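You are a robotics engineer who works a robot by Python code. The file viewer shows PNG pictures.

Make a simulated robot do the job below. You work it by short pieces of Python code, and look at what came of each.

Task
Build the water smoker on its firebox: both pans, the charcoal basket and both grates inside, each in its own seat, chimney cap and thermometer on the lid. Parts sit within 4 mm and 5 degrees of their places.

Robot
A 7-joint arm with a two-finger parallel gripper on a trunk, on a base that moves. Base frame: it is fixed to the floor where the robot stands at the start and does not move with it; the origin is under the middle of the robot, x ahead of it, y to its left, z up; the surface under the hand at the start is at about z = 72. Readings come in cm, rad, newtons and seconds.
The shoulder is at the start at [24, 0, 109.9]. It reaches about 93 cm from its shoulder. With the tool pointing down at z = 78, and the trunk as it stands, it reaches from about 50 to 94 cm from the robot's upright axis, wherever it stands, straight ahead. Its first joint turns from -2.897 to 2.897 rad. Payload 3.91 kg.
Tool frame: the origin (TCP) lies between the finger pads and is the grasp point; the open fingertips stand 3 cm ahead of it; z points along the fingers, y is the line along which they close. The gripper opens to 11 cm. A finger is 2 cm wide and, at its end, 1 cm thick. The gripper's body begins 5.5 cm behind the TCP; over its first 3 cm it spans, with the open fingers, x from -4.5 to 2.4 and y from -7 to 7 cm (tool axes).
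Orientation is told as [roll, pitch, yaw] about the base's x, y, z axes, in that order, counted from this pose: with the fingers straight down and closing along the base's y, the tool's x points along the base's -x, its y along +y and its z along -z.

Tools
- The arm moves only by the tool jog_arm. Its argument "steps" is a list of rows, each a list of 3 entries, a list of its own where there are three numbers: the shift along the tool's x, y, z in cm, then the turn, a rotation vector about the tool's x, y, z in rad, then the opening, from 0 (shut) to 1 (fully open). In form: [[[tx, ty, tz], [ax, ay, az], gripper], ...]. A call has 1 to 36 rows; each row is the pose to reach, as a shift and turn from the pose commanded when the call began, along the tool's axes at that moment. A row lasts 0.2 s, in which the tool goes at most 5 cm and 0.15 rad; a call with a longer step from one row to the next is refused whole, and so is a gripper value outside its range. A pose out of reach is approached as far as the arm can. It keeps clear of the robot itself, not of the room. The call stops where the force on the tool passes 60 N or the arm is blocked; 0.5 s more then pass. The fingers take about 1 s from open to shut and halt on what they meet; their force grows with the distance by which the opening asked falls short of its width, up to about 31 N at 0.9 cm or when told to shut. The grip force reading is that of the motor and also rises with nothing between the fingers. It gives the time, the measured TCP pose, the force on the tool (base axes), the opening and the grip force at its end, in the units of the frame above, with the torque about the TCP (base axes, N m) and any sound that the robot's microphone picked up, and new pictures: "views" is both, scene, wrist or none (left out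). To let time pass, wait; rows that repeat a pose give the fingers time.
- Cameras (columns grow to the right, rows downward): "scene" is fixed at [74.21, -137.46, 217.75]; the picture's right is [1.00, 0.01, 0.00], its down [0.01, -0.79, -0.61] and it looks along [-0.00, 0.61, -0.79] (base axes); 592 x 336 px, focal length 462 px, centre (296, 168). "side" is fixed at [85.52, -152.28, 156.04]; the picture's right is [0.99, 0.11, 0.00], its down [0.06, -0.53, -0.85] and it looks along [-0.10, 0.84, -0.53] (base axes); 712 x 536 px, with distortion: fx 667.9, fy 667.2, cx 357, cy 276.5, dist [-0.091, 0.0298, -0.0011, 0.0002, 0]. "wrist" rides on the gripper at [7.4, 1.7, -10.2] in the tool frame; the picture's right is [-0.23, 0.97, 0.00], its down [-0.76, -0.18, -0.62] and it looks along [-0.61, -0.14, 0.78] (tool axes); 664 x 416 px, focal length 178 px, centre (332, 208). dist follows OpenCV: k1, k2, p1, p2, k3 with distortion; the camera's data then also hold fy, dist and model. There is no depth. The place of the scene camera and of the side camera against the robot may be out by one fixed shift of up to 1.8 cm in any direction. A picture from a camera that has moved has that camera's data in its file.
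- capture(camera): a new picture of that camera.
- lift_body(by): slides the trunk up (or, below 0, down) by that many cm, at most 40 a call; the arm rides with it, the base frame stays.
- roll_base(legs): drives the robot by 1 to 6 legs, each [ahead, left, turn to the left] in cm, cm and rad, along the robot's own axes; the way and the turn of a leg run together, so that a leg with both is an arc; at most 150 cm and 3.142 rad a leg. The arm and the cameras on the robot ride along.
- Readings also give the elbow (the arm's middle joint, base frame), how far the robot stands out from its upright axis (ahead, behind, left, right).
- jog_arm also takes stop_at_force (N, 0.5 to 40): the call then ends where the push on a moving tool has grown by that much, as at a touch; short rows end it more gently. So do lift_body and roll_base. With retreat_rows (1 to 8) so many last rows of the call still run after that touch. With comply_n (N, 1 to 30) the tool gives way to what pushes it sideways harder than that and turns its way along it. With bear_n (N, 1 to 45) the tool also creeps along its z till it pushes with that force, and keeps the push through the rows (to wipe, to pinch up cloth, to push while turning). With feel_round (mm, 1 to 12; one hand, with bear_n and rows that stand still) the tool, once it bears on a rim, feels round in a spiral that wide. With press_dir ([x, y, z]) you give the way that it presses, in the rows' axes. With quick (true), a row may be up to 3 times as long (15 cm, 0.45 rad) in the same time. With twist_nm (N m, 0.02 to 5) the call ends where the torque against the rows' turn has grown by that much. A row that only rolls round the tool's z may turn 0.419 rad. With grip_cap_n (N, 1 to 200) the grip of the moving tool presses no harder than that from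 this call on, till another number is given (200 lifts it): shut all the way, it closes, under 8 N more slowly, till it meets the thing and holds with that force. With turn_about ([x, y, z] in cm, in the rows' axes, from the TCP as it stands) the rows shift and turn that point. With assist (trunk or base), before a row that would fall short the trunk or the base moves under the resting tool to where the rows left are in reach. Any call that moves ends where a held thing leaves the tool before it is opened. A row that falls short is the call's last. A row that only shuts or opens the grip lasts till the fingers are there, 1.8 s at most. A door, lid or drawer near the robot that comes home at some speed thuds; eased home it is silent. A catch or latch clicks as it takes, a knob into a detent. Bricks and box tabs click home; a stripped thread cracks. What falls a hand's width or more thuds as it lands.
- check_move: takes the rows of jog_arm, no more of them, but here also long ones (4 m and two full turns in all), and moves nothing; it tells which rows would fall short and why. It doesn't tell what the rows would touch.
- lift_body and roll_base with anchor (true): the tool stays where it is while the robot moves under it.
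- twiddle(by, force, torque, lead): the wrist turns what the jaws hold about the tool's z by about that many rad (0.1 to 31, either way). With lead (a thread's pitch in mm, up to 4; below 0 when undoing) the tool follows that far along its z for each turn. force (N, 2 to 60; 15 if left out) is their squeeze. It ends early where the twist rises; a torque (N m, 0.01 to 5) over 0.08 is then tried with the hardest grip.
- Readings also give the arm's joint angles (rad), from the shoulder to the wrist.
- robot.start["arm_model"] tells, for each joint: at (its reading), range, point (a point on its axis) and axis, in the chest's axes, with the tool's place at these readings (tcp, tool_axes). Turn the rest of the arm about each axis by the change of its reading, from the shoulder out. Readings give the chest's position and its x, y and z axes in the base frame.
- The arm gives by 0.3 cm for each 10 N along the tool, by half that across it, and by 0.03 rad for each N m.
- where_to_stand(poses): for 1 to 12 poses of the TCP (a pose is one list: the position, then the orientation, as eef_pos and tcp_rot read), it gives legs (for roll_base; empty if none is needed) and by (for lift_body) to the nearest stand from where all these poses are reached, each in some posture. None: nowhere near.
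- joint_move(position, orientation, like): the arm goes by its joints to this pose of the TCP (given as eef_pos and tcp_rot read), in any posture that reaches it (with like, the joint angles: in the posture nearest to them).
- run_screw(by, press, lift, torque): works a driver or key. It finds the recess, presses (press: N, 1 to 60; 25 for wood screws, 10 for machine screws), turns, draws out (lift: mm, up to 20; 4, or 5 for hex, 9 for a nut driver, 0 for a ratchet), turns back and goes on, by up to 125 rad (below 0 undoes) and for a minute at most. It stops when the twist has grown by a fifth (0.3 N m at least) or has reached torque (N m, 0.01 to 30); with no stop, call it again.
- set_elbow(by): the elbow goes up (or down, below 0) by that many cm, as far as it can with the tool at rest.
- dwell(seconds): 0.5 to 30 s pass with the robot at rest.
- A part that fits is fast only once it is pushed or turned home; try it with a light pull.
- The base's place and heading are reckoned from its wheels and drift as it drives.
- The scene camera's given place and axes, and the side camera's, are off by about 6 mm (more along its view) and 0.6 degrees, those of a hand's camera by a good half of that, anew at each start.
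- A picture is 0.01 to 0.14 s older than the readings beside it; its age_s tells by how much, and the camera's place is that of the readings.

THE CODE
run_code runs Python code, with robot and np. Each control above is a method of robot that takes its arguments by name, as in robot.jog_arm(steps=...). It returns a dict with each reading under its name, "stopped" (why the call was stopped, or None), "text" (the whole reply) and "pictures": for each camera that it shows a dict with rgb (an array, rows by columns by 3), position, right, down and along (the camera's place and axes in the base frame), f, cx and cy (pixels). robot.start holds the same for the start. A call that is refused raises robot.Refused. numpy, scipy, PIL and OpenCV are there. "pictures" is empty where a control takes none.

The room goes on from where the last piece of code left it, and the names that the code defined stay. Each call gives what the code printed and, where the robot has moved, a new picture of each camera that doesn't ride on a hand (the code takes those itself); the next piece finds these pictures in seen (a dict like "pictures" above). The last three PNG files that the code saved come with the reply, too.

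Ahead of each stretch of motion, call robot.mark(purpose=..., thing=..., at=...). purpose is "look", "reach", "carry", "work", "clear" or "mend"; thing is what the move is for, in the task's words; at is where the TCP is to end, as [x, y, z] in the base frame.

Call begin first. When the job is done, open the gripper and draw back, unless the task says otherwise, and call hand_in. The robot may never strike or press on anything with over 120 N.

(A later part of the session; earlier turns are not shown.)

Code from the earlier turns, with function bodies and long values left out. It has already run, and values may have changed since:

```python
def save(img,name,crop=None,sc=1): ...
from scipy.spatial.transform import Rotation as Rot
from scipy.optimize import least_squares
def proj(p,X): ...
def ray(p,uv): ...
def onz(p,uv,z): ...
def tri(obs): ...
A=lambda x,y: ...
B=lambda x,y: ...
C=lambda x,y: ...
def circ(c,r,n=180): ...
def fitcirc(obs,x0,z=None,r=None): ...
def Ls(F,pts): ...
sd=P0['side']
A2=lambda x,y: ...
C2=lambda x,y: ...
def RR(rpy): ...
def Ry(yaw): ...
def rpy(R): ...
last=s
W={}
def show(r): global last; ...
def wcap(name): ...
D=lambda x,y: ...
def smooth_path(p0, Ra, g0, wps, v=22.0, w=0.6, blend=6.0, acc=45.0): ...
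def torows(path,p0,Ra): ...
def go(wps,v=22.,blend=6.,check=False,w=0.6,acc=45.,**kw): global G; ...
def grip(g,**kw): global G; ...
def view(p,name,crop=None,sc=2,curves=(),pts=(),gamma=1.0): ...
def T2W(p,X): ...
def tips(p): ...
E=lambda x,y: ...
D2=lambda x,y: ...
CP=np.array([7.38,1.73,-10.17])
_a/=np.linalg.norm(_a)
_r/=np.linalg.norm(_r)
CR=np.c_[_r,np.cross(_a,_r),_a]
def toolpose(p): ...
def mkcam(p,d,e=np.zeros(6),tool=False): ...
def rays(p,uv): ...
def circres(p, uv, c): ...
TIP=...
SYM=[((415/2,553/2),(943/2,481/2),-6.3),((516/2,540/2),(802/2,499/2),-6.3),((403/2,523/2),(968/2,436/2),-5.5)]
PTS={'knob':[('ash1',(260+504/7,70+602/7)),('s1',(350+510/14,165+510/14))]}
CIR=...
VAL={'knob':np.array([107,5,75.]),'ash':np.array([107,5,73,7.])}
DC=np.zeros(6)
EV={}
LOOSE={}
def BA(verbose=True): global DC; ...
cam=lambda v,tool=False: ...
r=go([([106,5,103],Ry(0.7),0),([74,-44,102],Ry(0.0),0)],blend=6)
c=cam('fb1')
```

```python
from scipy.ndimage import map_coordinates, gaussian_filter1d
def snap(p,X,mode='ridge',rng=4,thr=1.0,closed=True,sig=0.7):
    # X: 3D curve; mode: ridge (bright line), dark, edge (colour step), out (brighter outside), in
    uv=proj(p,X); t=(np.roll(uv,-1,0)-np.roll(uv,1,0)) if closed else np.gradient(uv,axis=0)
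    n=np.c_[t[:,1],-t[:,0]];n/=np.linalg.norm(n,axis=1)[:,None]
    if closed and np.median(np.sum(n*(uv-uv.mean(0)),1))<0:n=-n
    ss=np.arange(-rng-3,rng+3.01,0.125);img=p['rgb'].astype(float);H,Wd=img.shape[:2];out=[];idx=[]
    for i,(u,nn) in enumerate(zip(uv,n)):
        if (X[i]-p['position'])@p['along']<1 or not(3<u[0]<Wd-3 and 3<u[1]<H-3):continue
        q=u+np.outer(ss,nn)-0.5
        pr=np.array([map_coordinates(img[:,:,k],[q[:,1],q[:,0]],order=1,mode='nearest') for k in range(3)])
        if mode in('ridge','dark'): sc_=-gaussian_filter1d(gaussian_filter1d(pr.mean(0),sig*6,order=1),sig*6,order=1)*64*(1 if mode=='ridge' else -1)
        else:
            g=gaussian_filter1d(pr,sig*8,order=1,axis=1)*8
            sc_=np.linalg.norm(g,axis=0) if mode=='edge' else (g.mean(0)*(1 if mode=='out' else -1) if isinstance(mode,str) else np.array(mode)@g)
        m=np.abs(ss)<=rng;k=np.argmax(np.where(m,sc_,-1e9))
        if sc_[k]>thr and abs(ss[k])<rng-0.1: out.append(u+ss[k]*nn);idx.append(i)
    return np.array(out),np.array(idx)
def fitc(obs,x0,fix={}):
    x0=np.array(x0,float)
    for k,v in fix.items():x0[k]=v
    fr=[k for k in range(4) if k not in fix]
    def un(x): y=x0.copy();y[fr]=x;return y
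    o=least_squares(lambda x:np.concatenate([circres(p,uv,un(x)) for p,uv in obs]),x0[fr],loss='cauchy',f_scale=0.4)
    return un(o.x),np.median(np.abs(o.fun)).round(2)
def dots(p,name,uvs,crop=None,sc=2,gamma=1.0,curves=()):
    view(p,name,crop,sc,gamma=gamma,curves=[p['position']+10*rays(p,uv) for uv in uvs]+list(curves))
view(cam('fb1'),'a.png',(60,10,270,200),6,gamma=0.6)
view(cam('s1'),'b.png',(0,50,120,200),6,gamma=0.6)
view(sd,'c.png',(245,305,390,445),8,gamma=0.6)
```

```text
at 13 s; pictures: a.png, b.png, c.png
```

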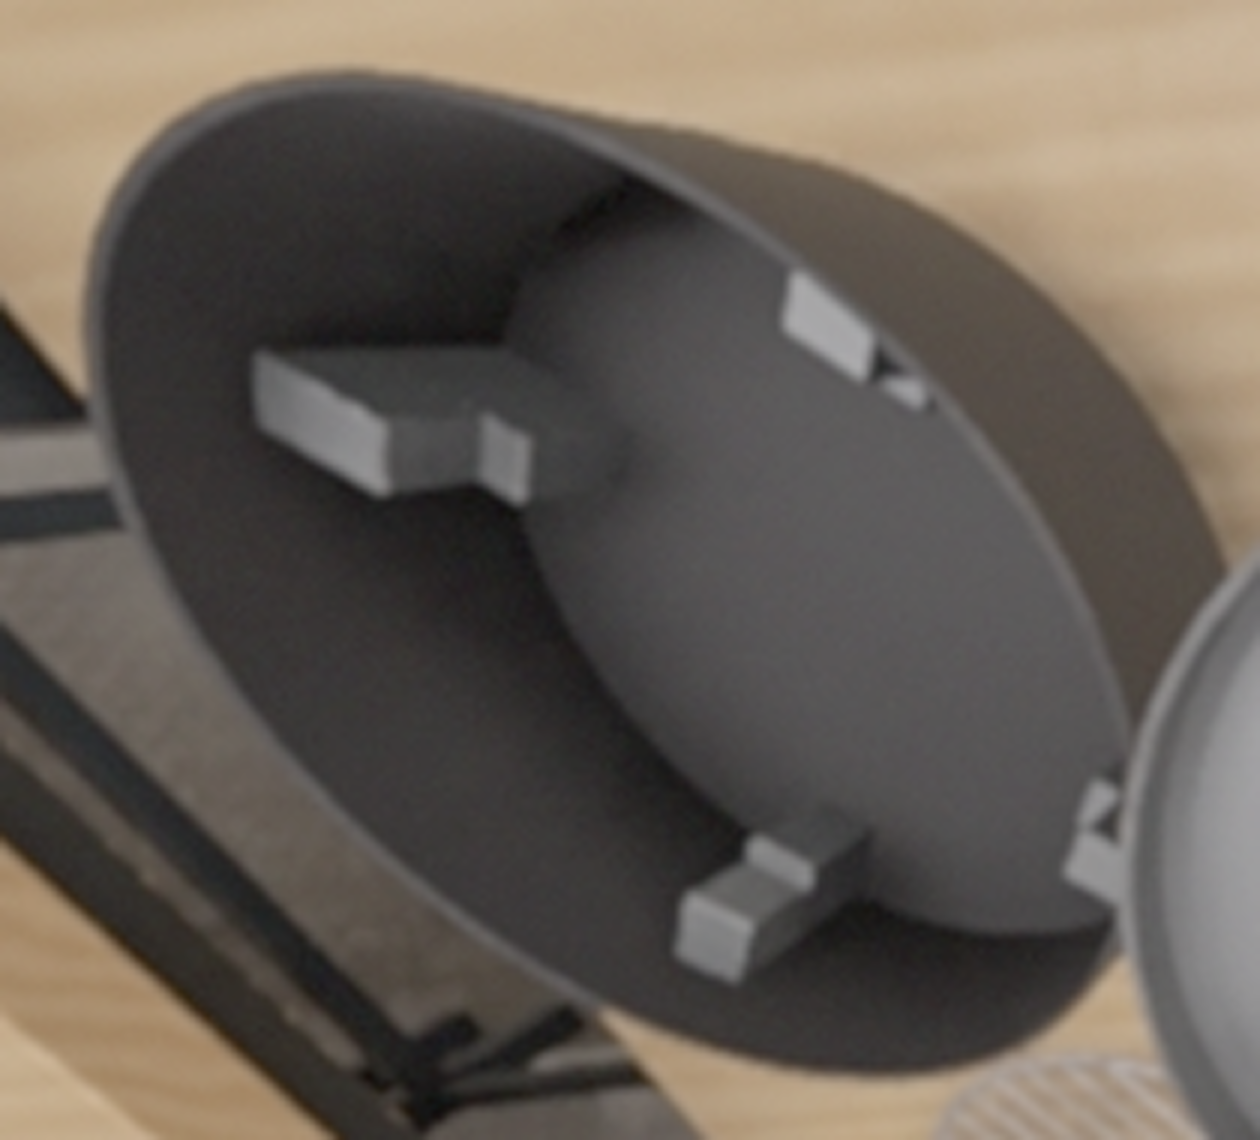

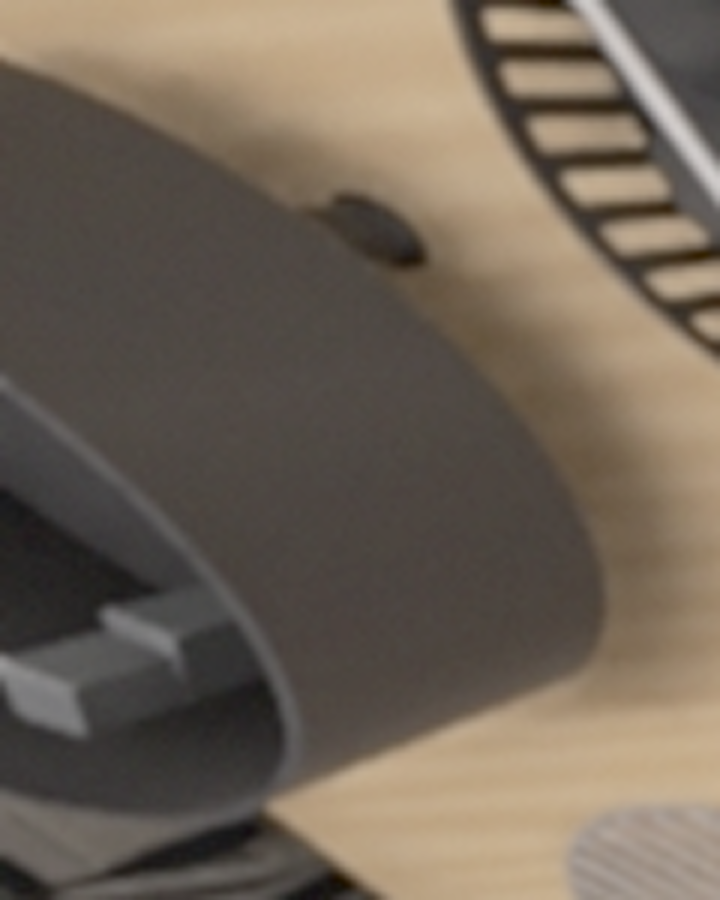

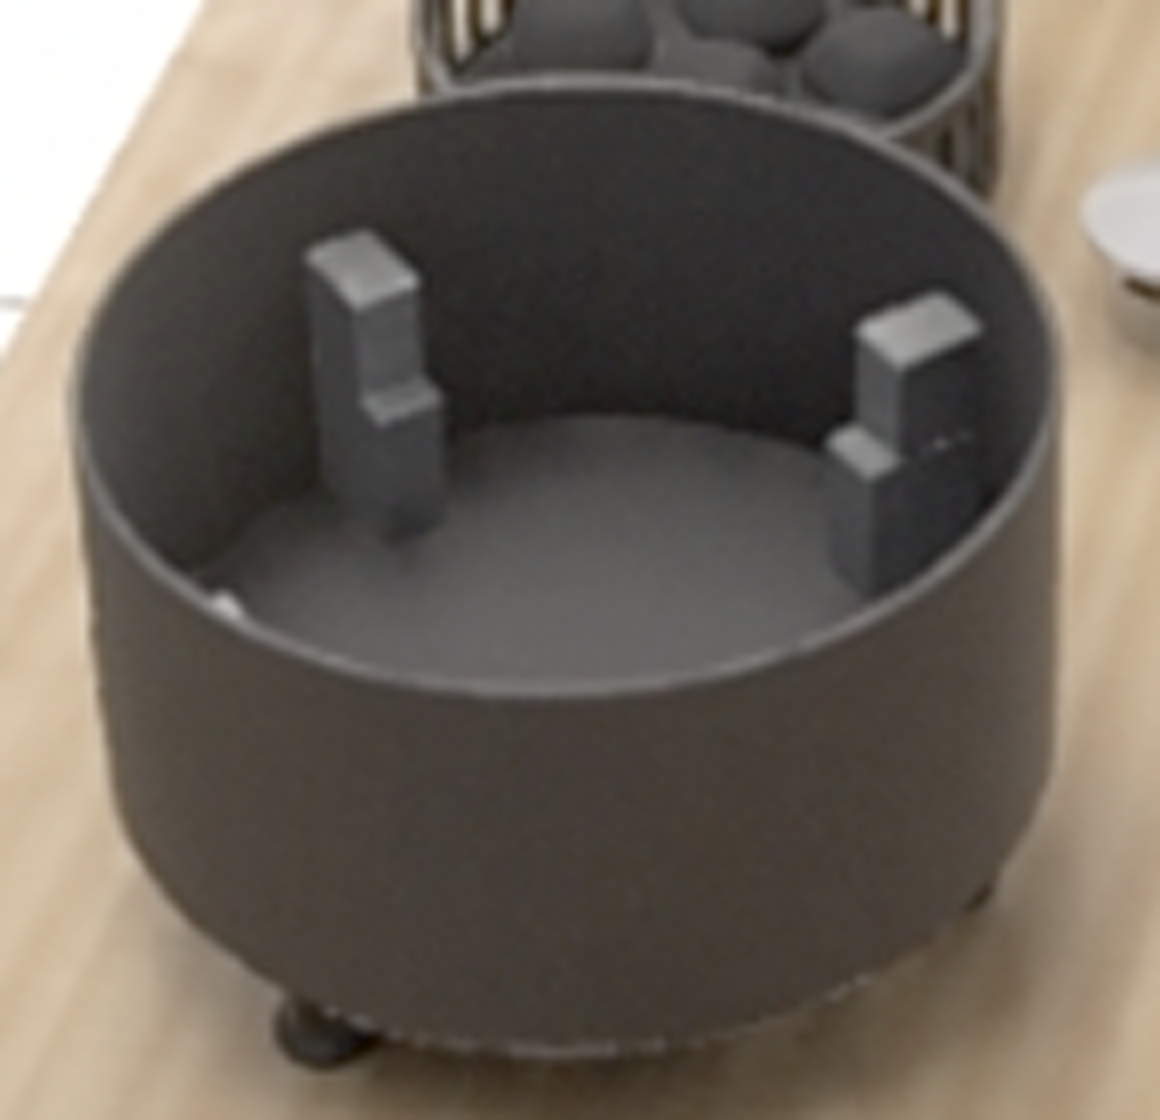

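```python
U=lambda pts,x0,y0,k:np.array(pts,float)/k+[x0,y0]
CIR['fb']=[('fb1',U([(95,320),(125,190),(220,105),(350,80),(500,110),(640,172),(780,255),(1000,470),(1080,600),(1120,700),(135,530),(270,742),(400,865),(540,975),(720,1050),(880,1072),(1050,1015)],60,10,6)),
           ('s1',U([(5,380),(100,460),(200,565),(270,665),(292,740),(260,803),(160,820),(50,800)],0,50,6))]
VAL['fb']=np.array([68.4,-66,86,10.])
PTS['br1']=[('fb1',U((752,918),60,10,6)),('s1',U((76,685),0,50,6))];VAL['br1']=np.array([73,-72,82.])
PTS['st1']=[('fb1',U((815,868),60,10,6)),('s1',U((176,640),0,50,6))];VAL['st1']=np.array([73,-72,79.])
PTS['port']=[('fb1',U((937,52),0,0,2)),('s1',U((410,96),0,0,2))];VAL['port']=np.array([66,-23,77.])
PTS['knob'].append(('ash2',U((523,558),230,80,5)))
for v in ['ash2']:
    uv,_=snap(cam(v),circ([107.4,4.85,72.9],7.12,40),'edge',2.5); uv=uv[uv[:,1]<205]
    CIR['ash'].append((v,U([(83,360),(970,370),(525,793),(120,190),(900,140)],230,80,5)))
BA()
c=cam('fb1');fb=VAL['fb']
print('floor',fitc([(c,U([(520,290),(580,215),(530,540),(600,680),(700,790),(900,905),(1020,932),(1100,920)],60,10,6))],[68,-66,75,10],{3:fb[3]-0.12}))
for n,z,pts in [('step',VAL['st1'][2],[(530,440),(530,505),(755,832),(815,868),(928,410),(1095,780)]),('top',VAL['br1'][2],[(385,420),(385,497),(688,885),(752,918),(865,385),(878,335),(1080,835)])]:
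    X=np.array([onz(c,u,z) for u in U(pts,60,10,6)]);print(n,np.linalg.norm(X[:,:2]-fb[:2],axis=1),np.degrees(np.arctan2(X[:,1]-fb[1],X[:,0]-fb[0])))
ct=cam('fb1',True)
uv,_=snap(ct,circ([0,0,3.3],7.1,60),'edge',3); print(fitc([(ct,uv)],[0,0,3.3,7.1],{3:VAL['ash'][3]}))
dots(c,'a.png',[uv],(60,10,440,250),3,curves=[circ(fb,fb[3])])
```

```text
cam [-0.1  -0.34  0.41] [ 0.01 -0.18  0.1 ] sd [0.05 0.04 0.07] tip rms 0.6 sym 0.28
knob [107.14   4.69  75.26] sd [0.18 0.1  0.33] rms 0.43
br1 [ 74.3  -71.72  81.34] sd [0.15 0.34 0.31] rms 0.4
st1 [ 73.92 -70.96  78.78] sd [0.16 0.33 0.32] rms 0.3
port [ 67.01 -23.19  76.82] sd [0.1  0.11 0.17] rms 0.16
ash [107.34   4.8   73.18   6.99] sd [0.1  0.07 0.2  0.08] rms 1.29
fb [ 68.4  -66.13  84.75  10.39] sd [0.12 0.2  0.21 0.07] rms 1.09
floor (array([ 68.55, -66.29,  74.97,  10.27]), np.float64(0.21))
step [7.11 7.04 7.09 7.29 7.42 7.38] [-145.46 -131.96  -55.13  -41.18  123.53   46.95]
top [8.19 8.25 8.03 8.07 7.94 9.07 8.05] [-143.9  -130.86  -55.71  -43.44  125.78  126.18   43.67]
(array([0.06, 0.  , 3.15, 6.99]), np.float64(0.56))
at 13 s; pictures: a.png
```

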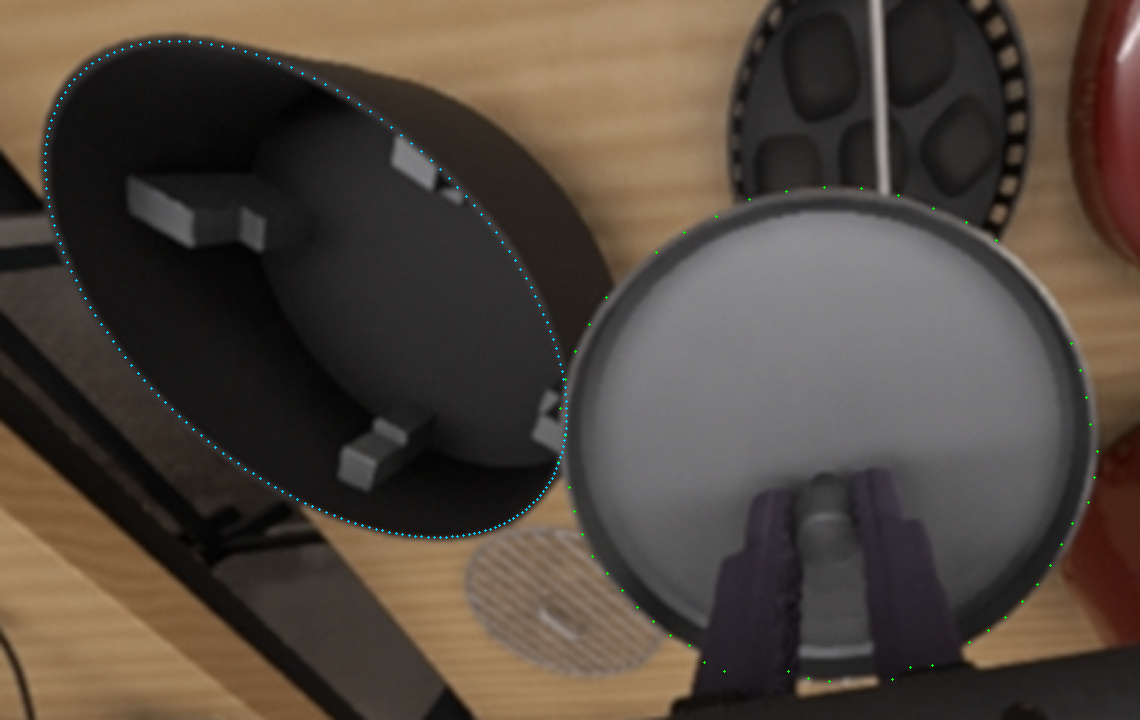

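```python
robot.mark(purpose='carry',thing='ash pan',at=[68.4,-66.1,79.3])
r=go([([68.4,-66.1,99],Ry(-0.2),0),([68.45,-66.15,88.5],None,0)],v=18)
p=wcap('fb2'); c=cam('fb2')
uv,ii=snap(c,circ(fb,fb[3],90),'ridge',5,thr=0.8)
dots(c,'a.png',[uv],(150,0,530,270),3.5,gamma=0.7,curves=[circ(fb,fb[3])])
```

```text
{'stopped': None, 't': 15.5, 'eef_pos': [68.64, -66.22, 88.47], 'tcp_rot': [0.0, 0.002, -0.198], 'ft_force': [0.3, 1.0, -1.7], 'wrist_torque': [0.0, -0.04, 0.01], 'finger_gap': 1.66, 'gripper_force': 30.9, 'elbow': [74.48, -30.65, 113.62], 'joint angles': [0.291, 1.689, 1.714, 1.559, 1.447, 1.429, 1.508], 'chest position': [31.26, -17.1, 109.88]}
["joints allow a turn about the tool's z of: [1.396, -4.712]"]
at 15 s; pictures: scene, side, a.png
```

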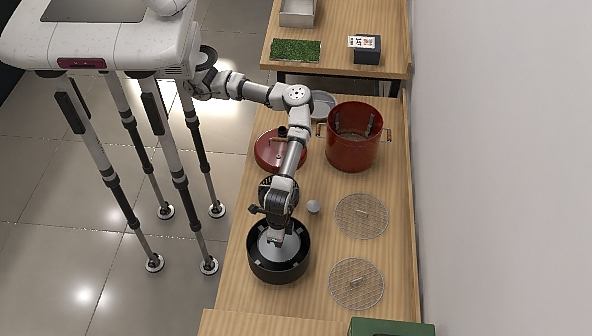

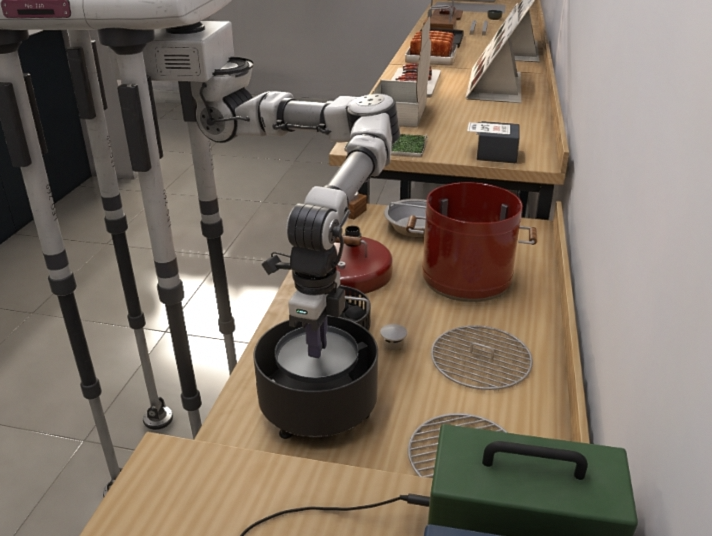

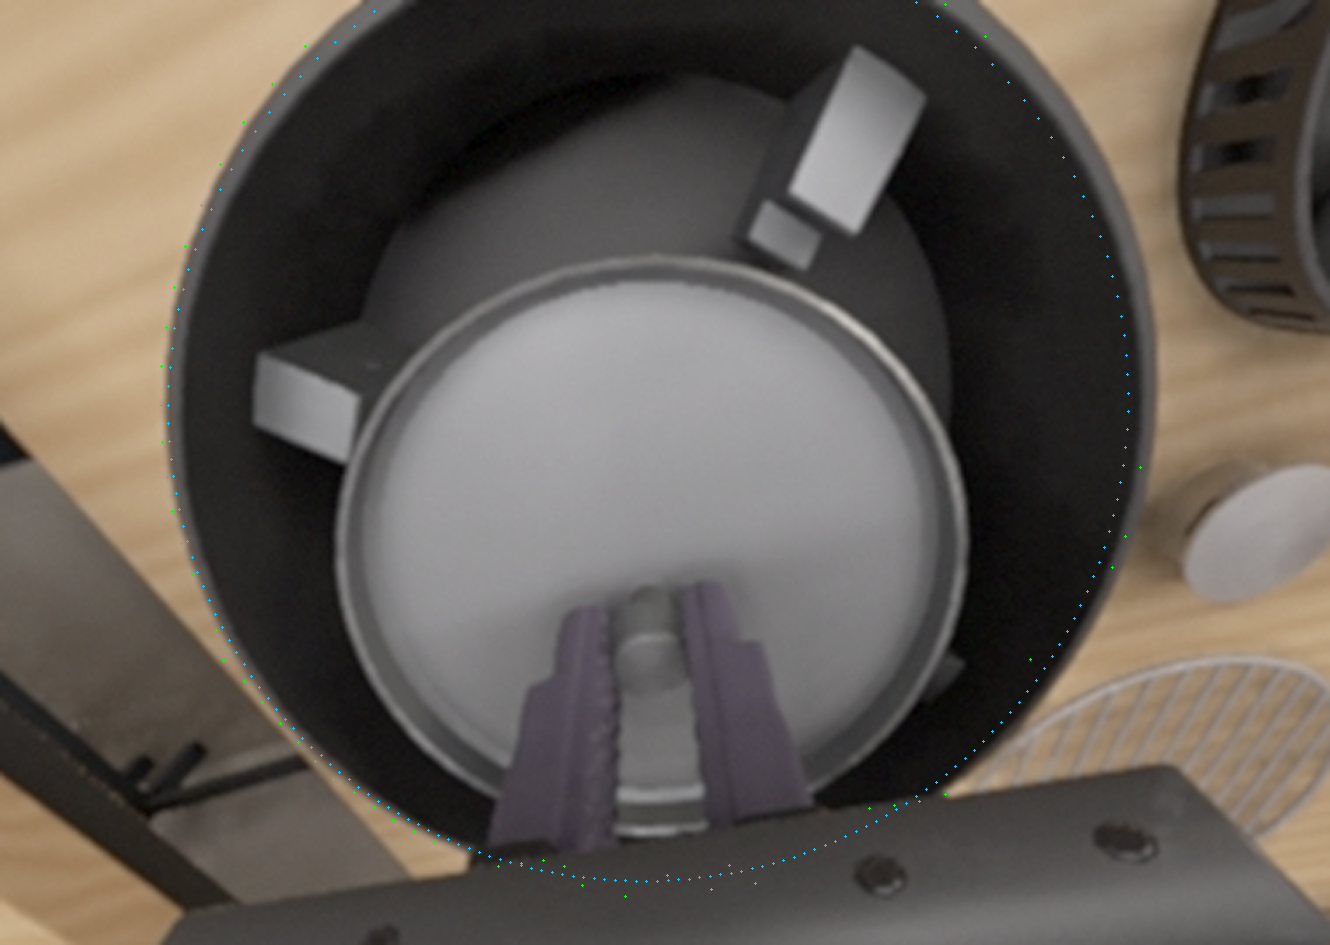

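```python
g=np.array([68.4,-65.9,84.9,10.6])
for k in range(3):
    uv,ii=snap(c,circ(g,g[3],90),[1,0,-1],6 if k==0 else 3,thr=3); uv=uv[uv[:,1]<215]; g,e=fitc([(c,uv)],g,{2:84.9})
uo,_=snap(c,circ(g,g[3],90),'out',2.5,thr=5);uo=uo[uo[:,1]<215]; go_,e=fitc([(c,uo)],g,{2:84.9});print(g,go_,e)
ui,_=snap(c,circ(g,g[3]-.3,90),'out',1.5,thr=2);ui=ui[ui[:,1]<110]; print(fitc([(c,ui)],g,{2:84.9}))
def shrink(p,uv,g,dr):
    X=np.array([onz(p,u,g[2]) for u in uv]);d=X-g[:3];ok=np.abs(circres(p,uv,g))<1.0
    return proj(p,X-dr*d/np.linalg.norm(d,axis=1)[:,None])[ok]
CIR['fb']=CIR['fb'][:2]+[('fb2',shrink(c,uo,go_,0.15))]
for n,a,b,x in [('b2',(385,420),(360,396),[62,-71,81]),('b3',(865,385),(790,190),[64,-60,81]),('b4',(260,350),(258,353),[60,-72,82]),('b5',(783,325),(858,45),[63,-58,82]),('s3',(928,410),(748,237),[64,-60,79])]:
    PTS[n]=[('fb1',U(a,60,10,6)),('fb2',U(b,150,0,3.5))];VAL[n]=np.array(x,float)
BA();c=cam('fb2');fb=VAL['fb']
print('tcp',c['tcp'],'rel',fb[:3]-c['tcp'])
for n in ['b2','b3','s3','st1','br1']:print(n,np.linalg.norm(VAL[n][:2]-fb[:2]))
ct=cam('fb2',True)
uv,_=snap(ct,circ([0,0,3.15],7.0,60),'in',3,thr=5); print(fitc([(ct,uv)],[0,0,3.3,7.1],{3:VAL['ash'][3]}))
```

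```text
[ 68.48 -65.89  84.9   10.57] [ 68.47 -65.89  84.9   10.58] 0.11
(array([ 68.47, -65.9 ,  84.9 ,  10.32]), np.float64(0.09))
cam [-0.21 -0.3   0.35] [-0.03  0.3   0.4 ] sd [0.05 0.04 0.07] tip rms 0.75 sym 0.55
knob [107.14   4.69  75.15] sd [0.18 0.1  0.33] rms 0.67
br1 [ 73.94 -71.09  81.75] sd [0.11 0.25 0.22] rms 0.67
st1 [ 73.55 -70.38  79.2 ] sd [0.11 0.25 0.23] rms 0.53
port [ 66.7  -23.12  76.93] sd [0.09 0.09 0.16] rms 1.06
b2 [ 61.83 -70.4   82.03] sd [0.08 0.13 0.2 ] rms 2.23
b3 [ 62.94 -59.92  80.2 ] sd [0.08 0.07 0.17] rms 5.08
b4 [ 60.16 -71.94  81.96] sd [0.09 0.16 0.22] rms 1.96
b5 [ 61.62 -58.91  83.31] sd [0.07 0.07 0.14] rms 11.17
s3 [ 63.5  -60.62  76.83] sd [0.08 0.08 0.19] rms 3.67
ash [107.3    4.78  73.04   7.03] sd [0.1  0.07 0.2  0.08] rms 1.21
fb [ 68.32 -65.82  85.04  10.26] sd [0.08 0.08 0.11 0.04] rms 1.78
tcp [ 68.77 -66.18  88.48] rel [-0.46  0.36 -3.44]
b2 7.940920206554549
b3 7.982425579181577
s3 7.088512626718296
st1 6.941592218585148
br1 7.703797141467376
(array([0.02, 0.01, 2.99, 7.03]), np.float64(0.09))
at 15 s; pictures: none, as the robot has not moved
```

```python
keep={n:PTS.pop(n) for n in ['b2','b3','b4','b5','s3']}
BA()
for n,o in keep.items(): print(n,*tri([(cam(v),uv) for v,uv in o]))
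for v,uv in CIR['fb']: print(v,circres(cam(v),uv,VAL['fb']))
print(EV)
view(cam('fb1'),'a.png',(170,40,240,100),14,gamma=0.6,curves=[np.array([onz(cam('fb2'),keep[n][1][1],z) for z in np.arange(77,85,0.25)]) for n in ['b3','b5','s3']])
```

```text
cam [-0.1  -0.32  0.41] [ 0.09 -0.17  0.11] sd [0.05 0.04 0.07] tip rms 0.6 sym 0.24
knob [107.13   4.67  75.28] sd [0.18 0.1  0.33] rms 0.41
br1 [ 74.24 -71.43  81.65] sd [0.11 0.25 0.22] rms 0.47
st1 [ 73.87 -70.7   79.1 ] sd [0.11 0.25 0.23] rms 0.35
port [ 67.   -23.23  76.91] sd [0.09 0.09 0.16] rms 0.01
ash [107.33   4.78  73.18   6.99] sd [0.1  0.07 0.2  0.08] rms 1.3
fb [ 68.4  -65.9   85.01  10.32] sd [0.08 0.08 0.11 0.04] rms 0.7
b2 [ 61.86 -70.66  81.67] [array([0.1, 0.2]), array([-0.1, -0.3])]
b3 [ 63.13 -60.18  80.29] [array([-1.9, -4.8]), array([0.7, 8.8])]
b4 [ 60.18 -72.24  81.6 ] [array([0.1, 0.1]), array([-0.1, -0.2])]
b5 [ 61.97 -59.32  83.61] [array([-4.2, -8.1]), array([ 1.1, 18.5])]
s3 [ 63.68 -60.84  76.88] [array([-1.3, -3.8]), array([0.6, 6.3])]
fb1 [-0.65  0.26  0.48  0.33 -0.75 -1.38 -0.45  0.54  0.74  0.86  0.47  0.36 -0.53  0.83 -0.05 -0.58 -0.97]
s1 [ 0.78  0.42 -0.33 -0.48 -0.35  0.62  0.3  -0.64]
fb2 [ 0.94 -0.19 -0.2  -0.2  -0.07 -0.08 -0.08  0.04  0.16  0.03  0.15  0.14  0.13  0.13 -0.13 -0.02  0.09 -0.05 -0.2  -0.15  0.11  0.   -0.1  -0.08
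  0.19 -0.03 -0.13  0.27  0.04  0.06  0.09  0.23  0.    0.02  0.16  0.05  0.07  0.08 -0.16 -0.4  -0.39]
{'ash1': array([-0.07, -0.06,  0.04, -0.  ,  0.  , -0.  ]), 's1': array([ 0.02,  0.01,  0.06, -0.  , -0.  , -0.  ]), 'ash2': array([ 0.01,  0.04, -0.08, -0.  ,  0.  , -0.  ]), 'fb1': array([ 0.03,  0.04,  0.  ,  0.  , -0.  ,  0.  ]), 'fb2': array([ 0.  , -0.02, -0.03, -0.  , -0.  ,  0.  ])}
at 15 s; pictures: a.png
```

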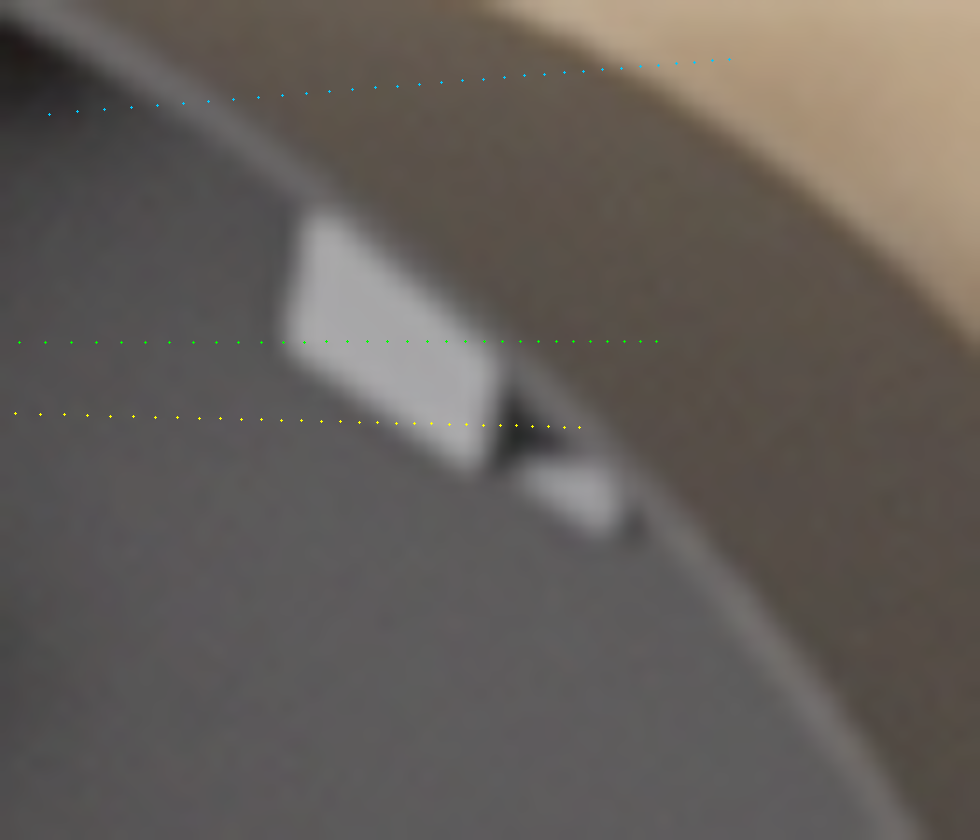

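```python
PTS['b2']=keep['b2'];PTS['b4']=keep['b4']
PTS['b3']=[('fb1',U((285,345),170,40,14)),keep['b3'][1]];VAL['b3']=np.array([63,-60,81.6])
BA(False);fb=VAL['fb'];print(fb,cam('fb2')['tcp'])
def sync(v):
    global last
    c=cam(v); last=dict(last); last['eef_pos']=c['tcp'].tolist(); last['tcp_rot']=rpy(c['R']).tolist()
sync('fb2')
r=go([([fb[0],fb[1],86],Ry(-0.2),0),([fb[0],fb[1],79.0],None,0)],v=5,stop_at_force=4)
p=wcap('fb3'); c=cam('fb3')
view(c,'a.png',(100,0,580,300),2.8,gamma=0.7,curves=[circ(fb,fb[3])])
```

```text
[ 68.4  -65.9   85.02  10.32] [ 68.66 -66.18  88.41]
{'stopped': "stopped in row 10: the force on the tool changed by as much as was asked; the commanded pose now lies on the row's line, as far along as the tool got", 't': 19.7, 'eef_pos': [68.51, -65.94, 80.12], 'tcp_rot': [0.0, -0.008, -0.198], 'ft_force': [-0.3, 0.0, 0.7], 'wrist_torque': [0.02, -0.07, 0.01], 'finger_gap': 1.66, 'gripper_force': 30.8, 'elbow': [74.52, -31.4, 109.86], 'joint angles': [0.309, 1.583, 1.822, 1.545, 1.559, 1.321, 1.489], 'chest position': [31.24, -17.09, 109.87]}
["joints allow a turn about the tool's z of: [1.396, -4.538]", "stopped in row 10: the force on the tool changed by as much as was asked; the commanded pose now lies on the row's line, as far along as the tool got"]
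at 20 s; pictures: scene, side, a.png
```

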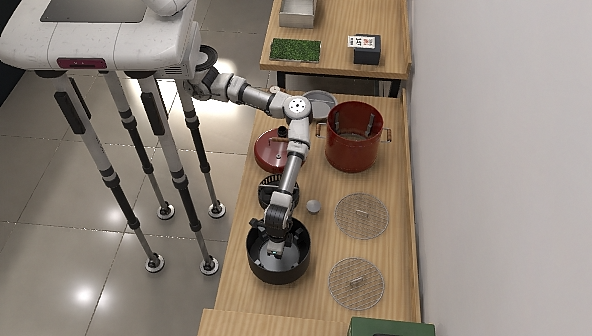

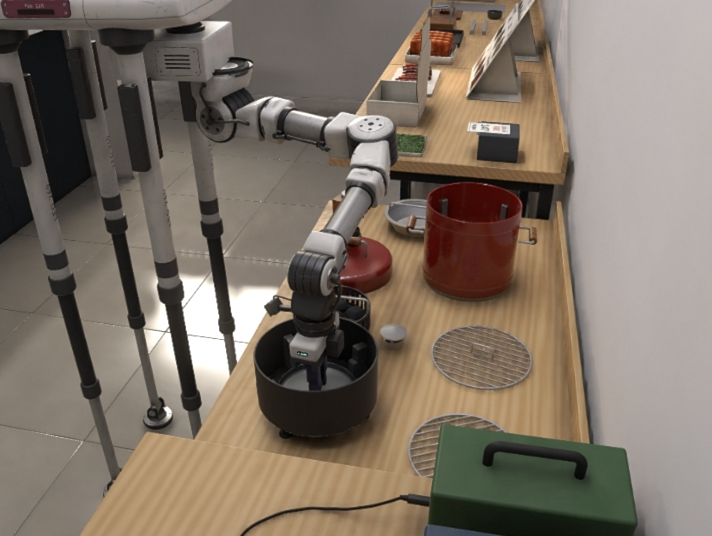

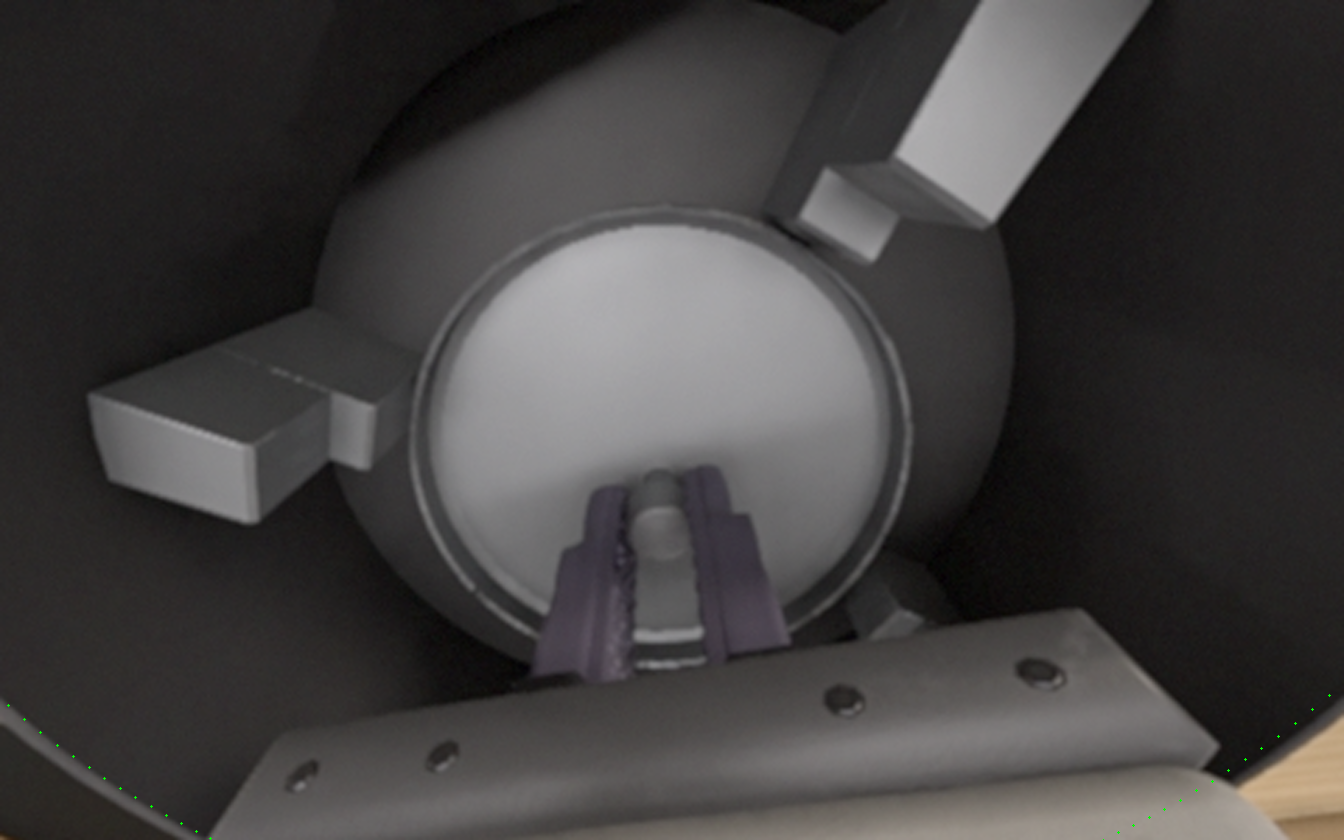

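```python
PTS['b2'].append(('fb3',U((252,446),100,0,2.8)));PTS['b4'].append(('fb3',U((89,394),100,0,2.8)));PTS['b3'].append(('fb3',U((893,157),100,0,2.8)))
PTS['s3']=[('fb1',U((865,385),60,10,6)),('fb2',U((748,237),150,0,3.5)),('fb3',U((798,217),100,0,2.8))][1:]
PTS['s2']=[('fb1',U((530,440),60,10,6)),('fb3',U((377,405),100,0,2.8))];VAL['s2']=np.array([62,-70,79.])
BA();c=cam('fb3');fb=VAL['fb']
print('floor',fitc([(c,U([(316,290),(335,215),(345,510),(400,575),(500,650),(1014,330),(1003,420),(970,510),(1003,250),(835,35),(770,8)],100,0,2.8))],[68,-66,75,10],{3:fb[3]-0.13}))
print('floor2',fitc([(cam('fb2'),U([(362,315),(385,245),(420,200),(680,75),(785,98),(895,195),(935,280),(950,400)],150,0,3.5))],[68,-66,75,10],{3:fb[3]-0.13}))
uv,_=snap(c,circ([68.45,-65.9,77.05],6.9,60),'ridge',3,thr=3); print('pan',fitc([(c,uv)],[68.4,-66,77,6.9],{3:6.9}))
for n in ['b2','b3','s2','s3','b4']:print(n,np.linalg.norm(VAL[n][:2]-fb[:2]))
view(cam('fb1'),'a.png',(290,0,420,100),8,gamma=0.7)
view(cam('s1'),'b.png',(65,5,205,135),8,gamma=0.7)
```

```text
cam [-0.09 -0.32  0.41] [ 0.11 -0.2   0.1 ] sd [0.05 0.04 0.07] tip rms 0.59 sym 0.22
knob [107.13   4.66  75.29] sd [0.18 0.1  0.33] rms 0.39
br1 [ 74.25 -71.36  81.76] sd [0.1  0.25 0.21] rms 0.45
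st1 [ 73.88 -70.64  79.21] sd [0.1  0.24 0.22] rms 0.32
port [ 67.   -23.26  76.92] sd [0.09 0.08 0.16] rms 0.0
b2 [ 61.93 -70.55  81.89] sd [0.07 0.11 0.15] rms 0.37
b4 [ 60.28 -72.05  81.93] sd [0.07 0.12 0.15] rms 0.51
b3 [ 62.57 -60.36  82.08] sd [0.06 0.06 0.12] rms 0.17
s3 [ 63.08 -60.98  79.31] sd [0.09 0.11 0.52] rms 0.4
s2 [ 62.58 -70.06  78.93] sd [0.07 0.17 0.24] rms 0.22
ash [107.33   4.77  73.19   6.99] sd [0.1  0.07 0.2  0.08] rms 1.32
fb [ 68.43 -65.85  85.1   10.3 ] sd [0.07 0.06 0.1  0.04] rms 0.71
floor (array([ 68.49, -65.85,  75.54,  10.17]), np.float64(0.07))
floor2 (array([ 68.41, -65.69,  75.12,  10.17]), np.float64(0.16))
pan (array([ 68.42, -65.88,  77.11,   6.9 ]), np.float64(0.14))
b2 8.018263322874159
b3 8.031094261159106
s2 7.212013927289017
s3 7.237335970871979
b4 10.238995044564488
at 20 s; pictures: a.png, b.png
```

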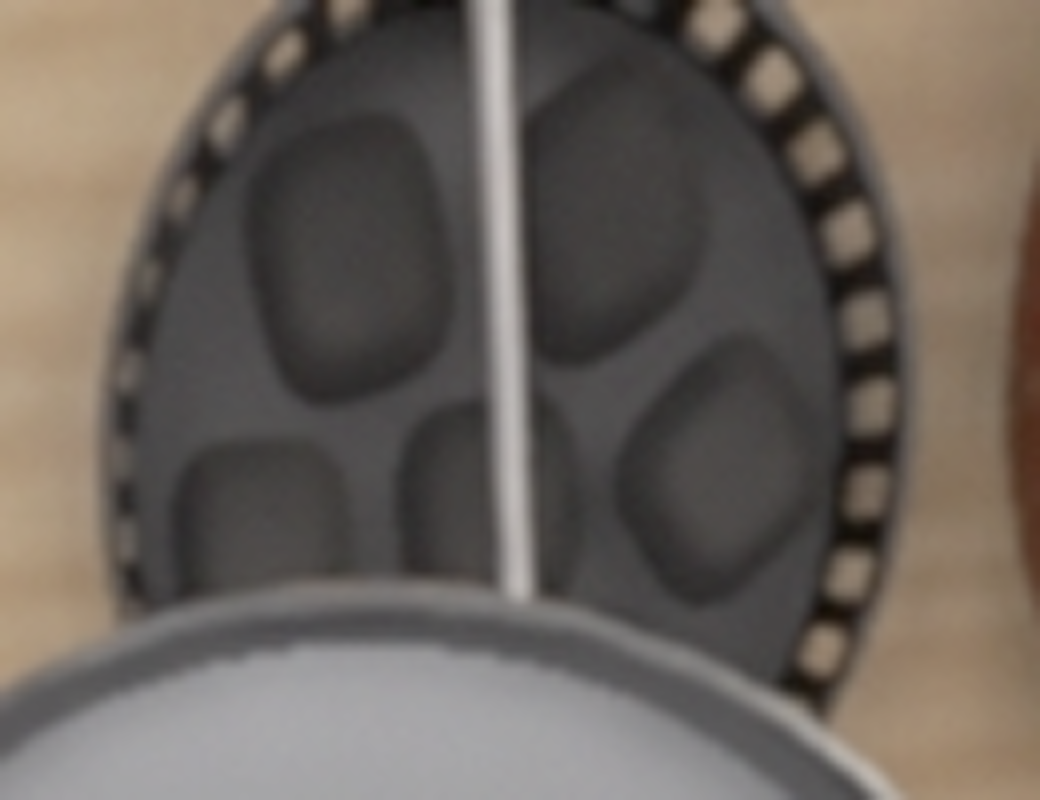

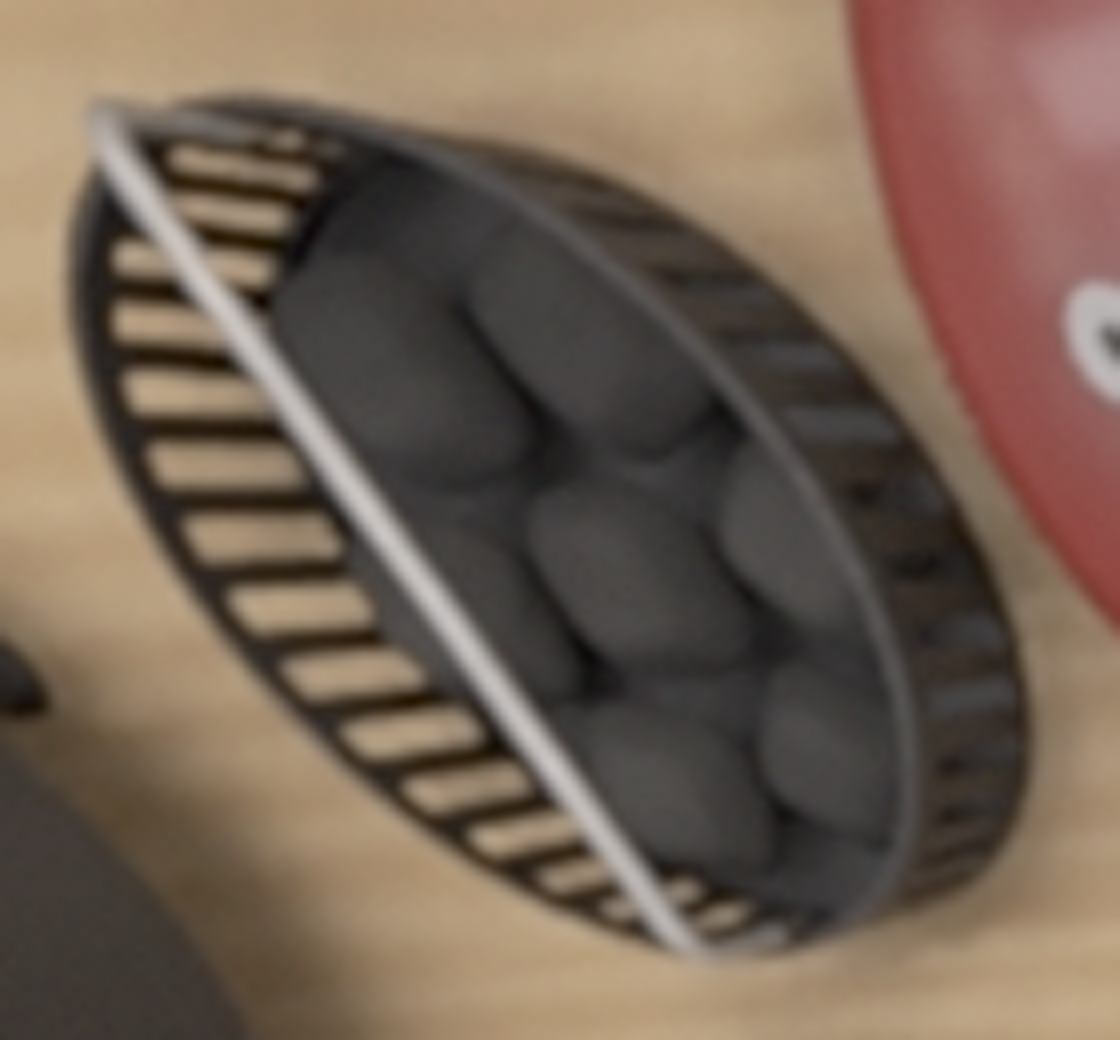

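```python
CIR['bk']=[('s1',U([(78,270),(110,420),(210,600),(400,795),(600,922),(260,103),(440,160),(620,280),(780,450),(880,630),(910,780),(880,900)],65,5,8)),
 ('fb1',U([(285,5),(200,105),(135,260),(105,430),(112,590),(790,15),(860,130),(900,290),(903,450),(875,610),(835,705)],290,0,8))]
VAL['bk']=np.array([67.5,-40,77,7.6]);BA(False);bk=VAL['bk'];print(bk)
def fitline(obs,x0,xc):
    # level bar: y at x=xc, z, heading
    def f(v):
        out=[]
        for p,uv in obs:
            a=np.array([xc,v[0],v[1]]);d=np.array([np.cos(v[2]),np.sin(v[2]),0]);q=proj(p,[a-d,a+d]);t=q[1]-q[0];t/=np.linalg.norm(t)
            out+=list((uv-q[0])@[t[1],-t[0]])
        return out
    o=least_squares(f,x0);return o.x,np.std(o.fun)
BARO=[('s1',U([(130,170),(420,575),(670,925)],65,5,8)),('fb1',U([(490,5),(505,300),(518,590)],290,0,8))]
b,e=fitline([(cam(v),uv) for v,uv in BARO],[-40,79,-0.1],bk[0]);print(b,e)
assert abs(b[0]-bk[1])<0.5
robot.mark(purpose='clear',thing='ash pan',at=[68.45,-65.9,93])
grip(0.34)
robot.mark(purpose='reach',thing='charcoal basket',at=[bk[0],bk[1],86])
r=go([([68.45,-65.9,94],None,0.34),([bk[0],bk[1]-3,94],Ry(b[2]),0.34),([bk[0],bk[1],86],Ry(b[2]),0.34)],blend=5)
p=wcap('bk1'); c=cam('bk1')
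view(c,'a.png',None,2,gamma=0.7,curves=[circ(bk,bk[3]),circ(fb,fb[3])])
```

```text
[ 67.42 -39.41  76.28   7.63]
[-39.39  78.62  -0.1 ] 0.12359300875211006
{'stopped': None, 't': 20.5, 'eef_pos': [68.44, -65.82, 80.19], 'tcp_rot': [0.0, -0.008, -0.198], 'ft_force': [-0.1, -0.8, 0.1], 'wrist_torque': [-0.04, 0.01, -0.02], 'finger_gap': 3.78, 'gripper_force': 0.0, 'elbow': [74.77, -31.36, 109.58], 'joint angles': [0.307, 1.583, 1.822, 1.548, 1.559, 1.321, 1.487], 'chest position': [31.25, -17.09, 109.88]}
['mean force: [-0.01, -0.12, -0.02]', "joints allow a turn about the tool's z of: [1.396, -4.538]"]
{'stopped': None, 't': 23.5, 'eef_pos': [67.35, -39.44, 86.07], 'tcp_rot': [0.003, 0.002, -0.097], 'ft_force': [-0.3, 0.2, 0.3], 'wrist_torque': [-0.03, 0.01, 0.0], 'finger_gap': 3.78, 'gripper_force': 0.0, 'elbow': [74.98, -5.37, 114.74], 'joint angles': [-0.44, 1.728, 1.747, 2.339, 1.574, 1.339, 1.353], 'chest position': [31.25, -17.1, 109.88]}
["joints allow a turn about the tool's z of: [1.571, -4.363]"]
at 24 s; pictures: scene, side, a.png
```

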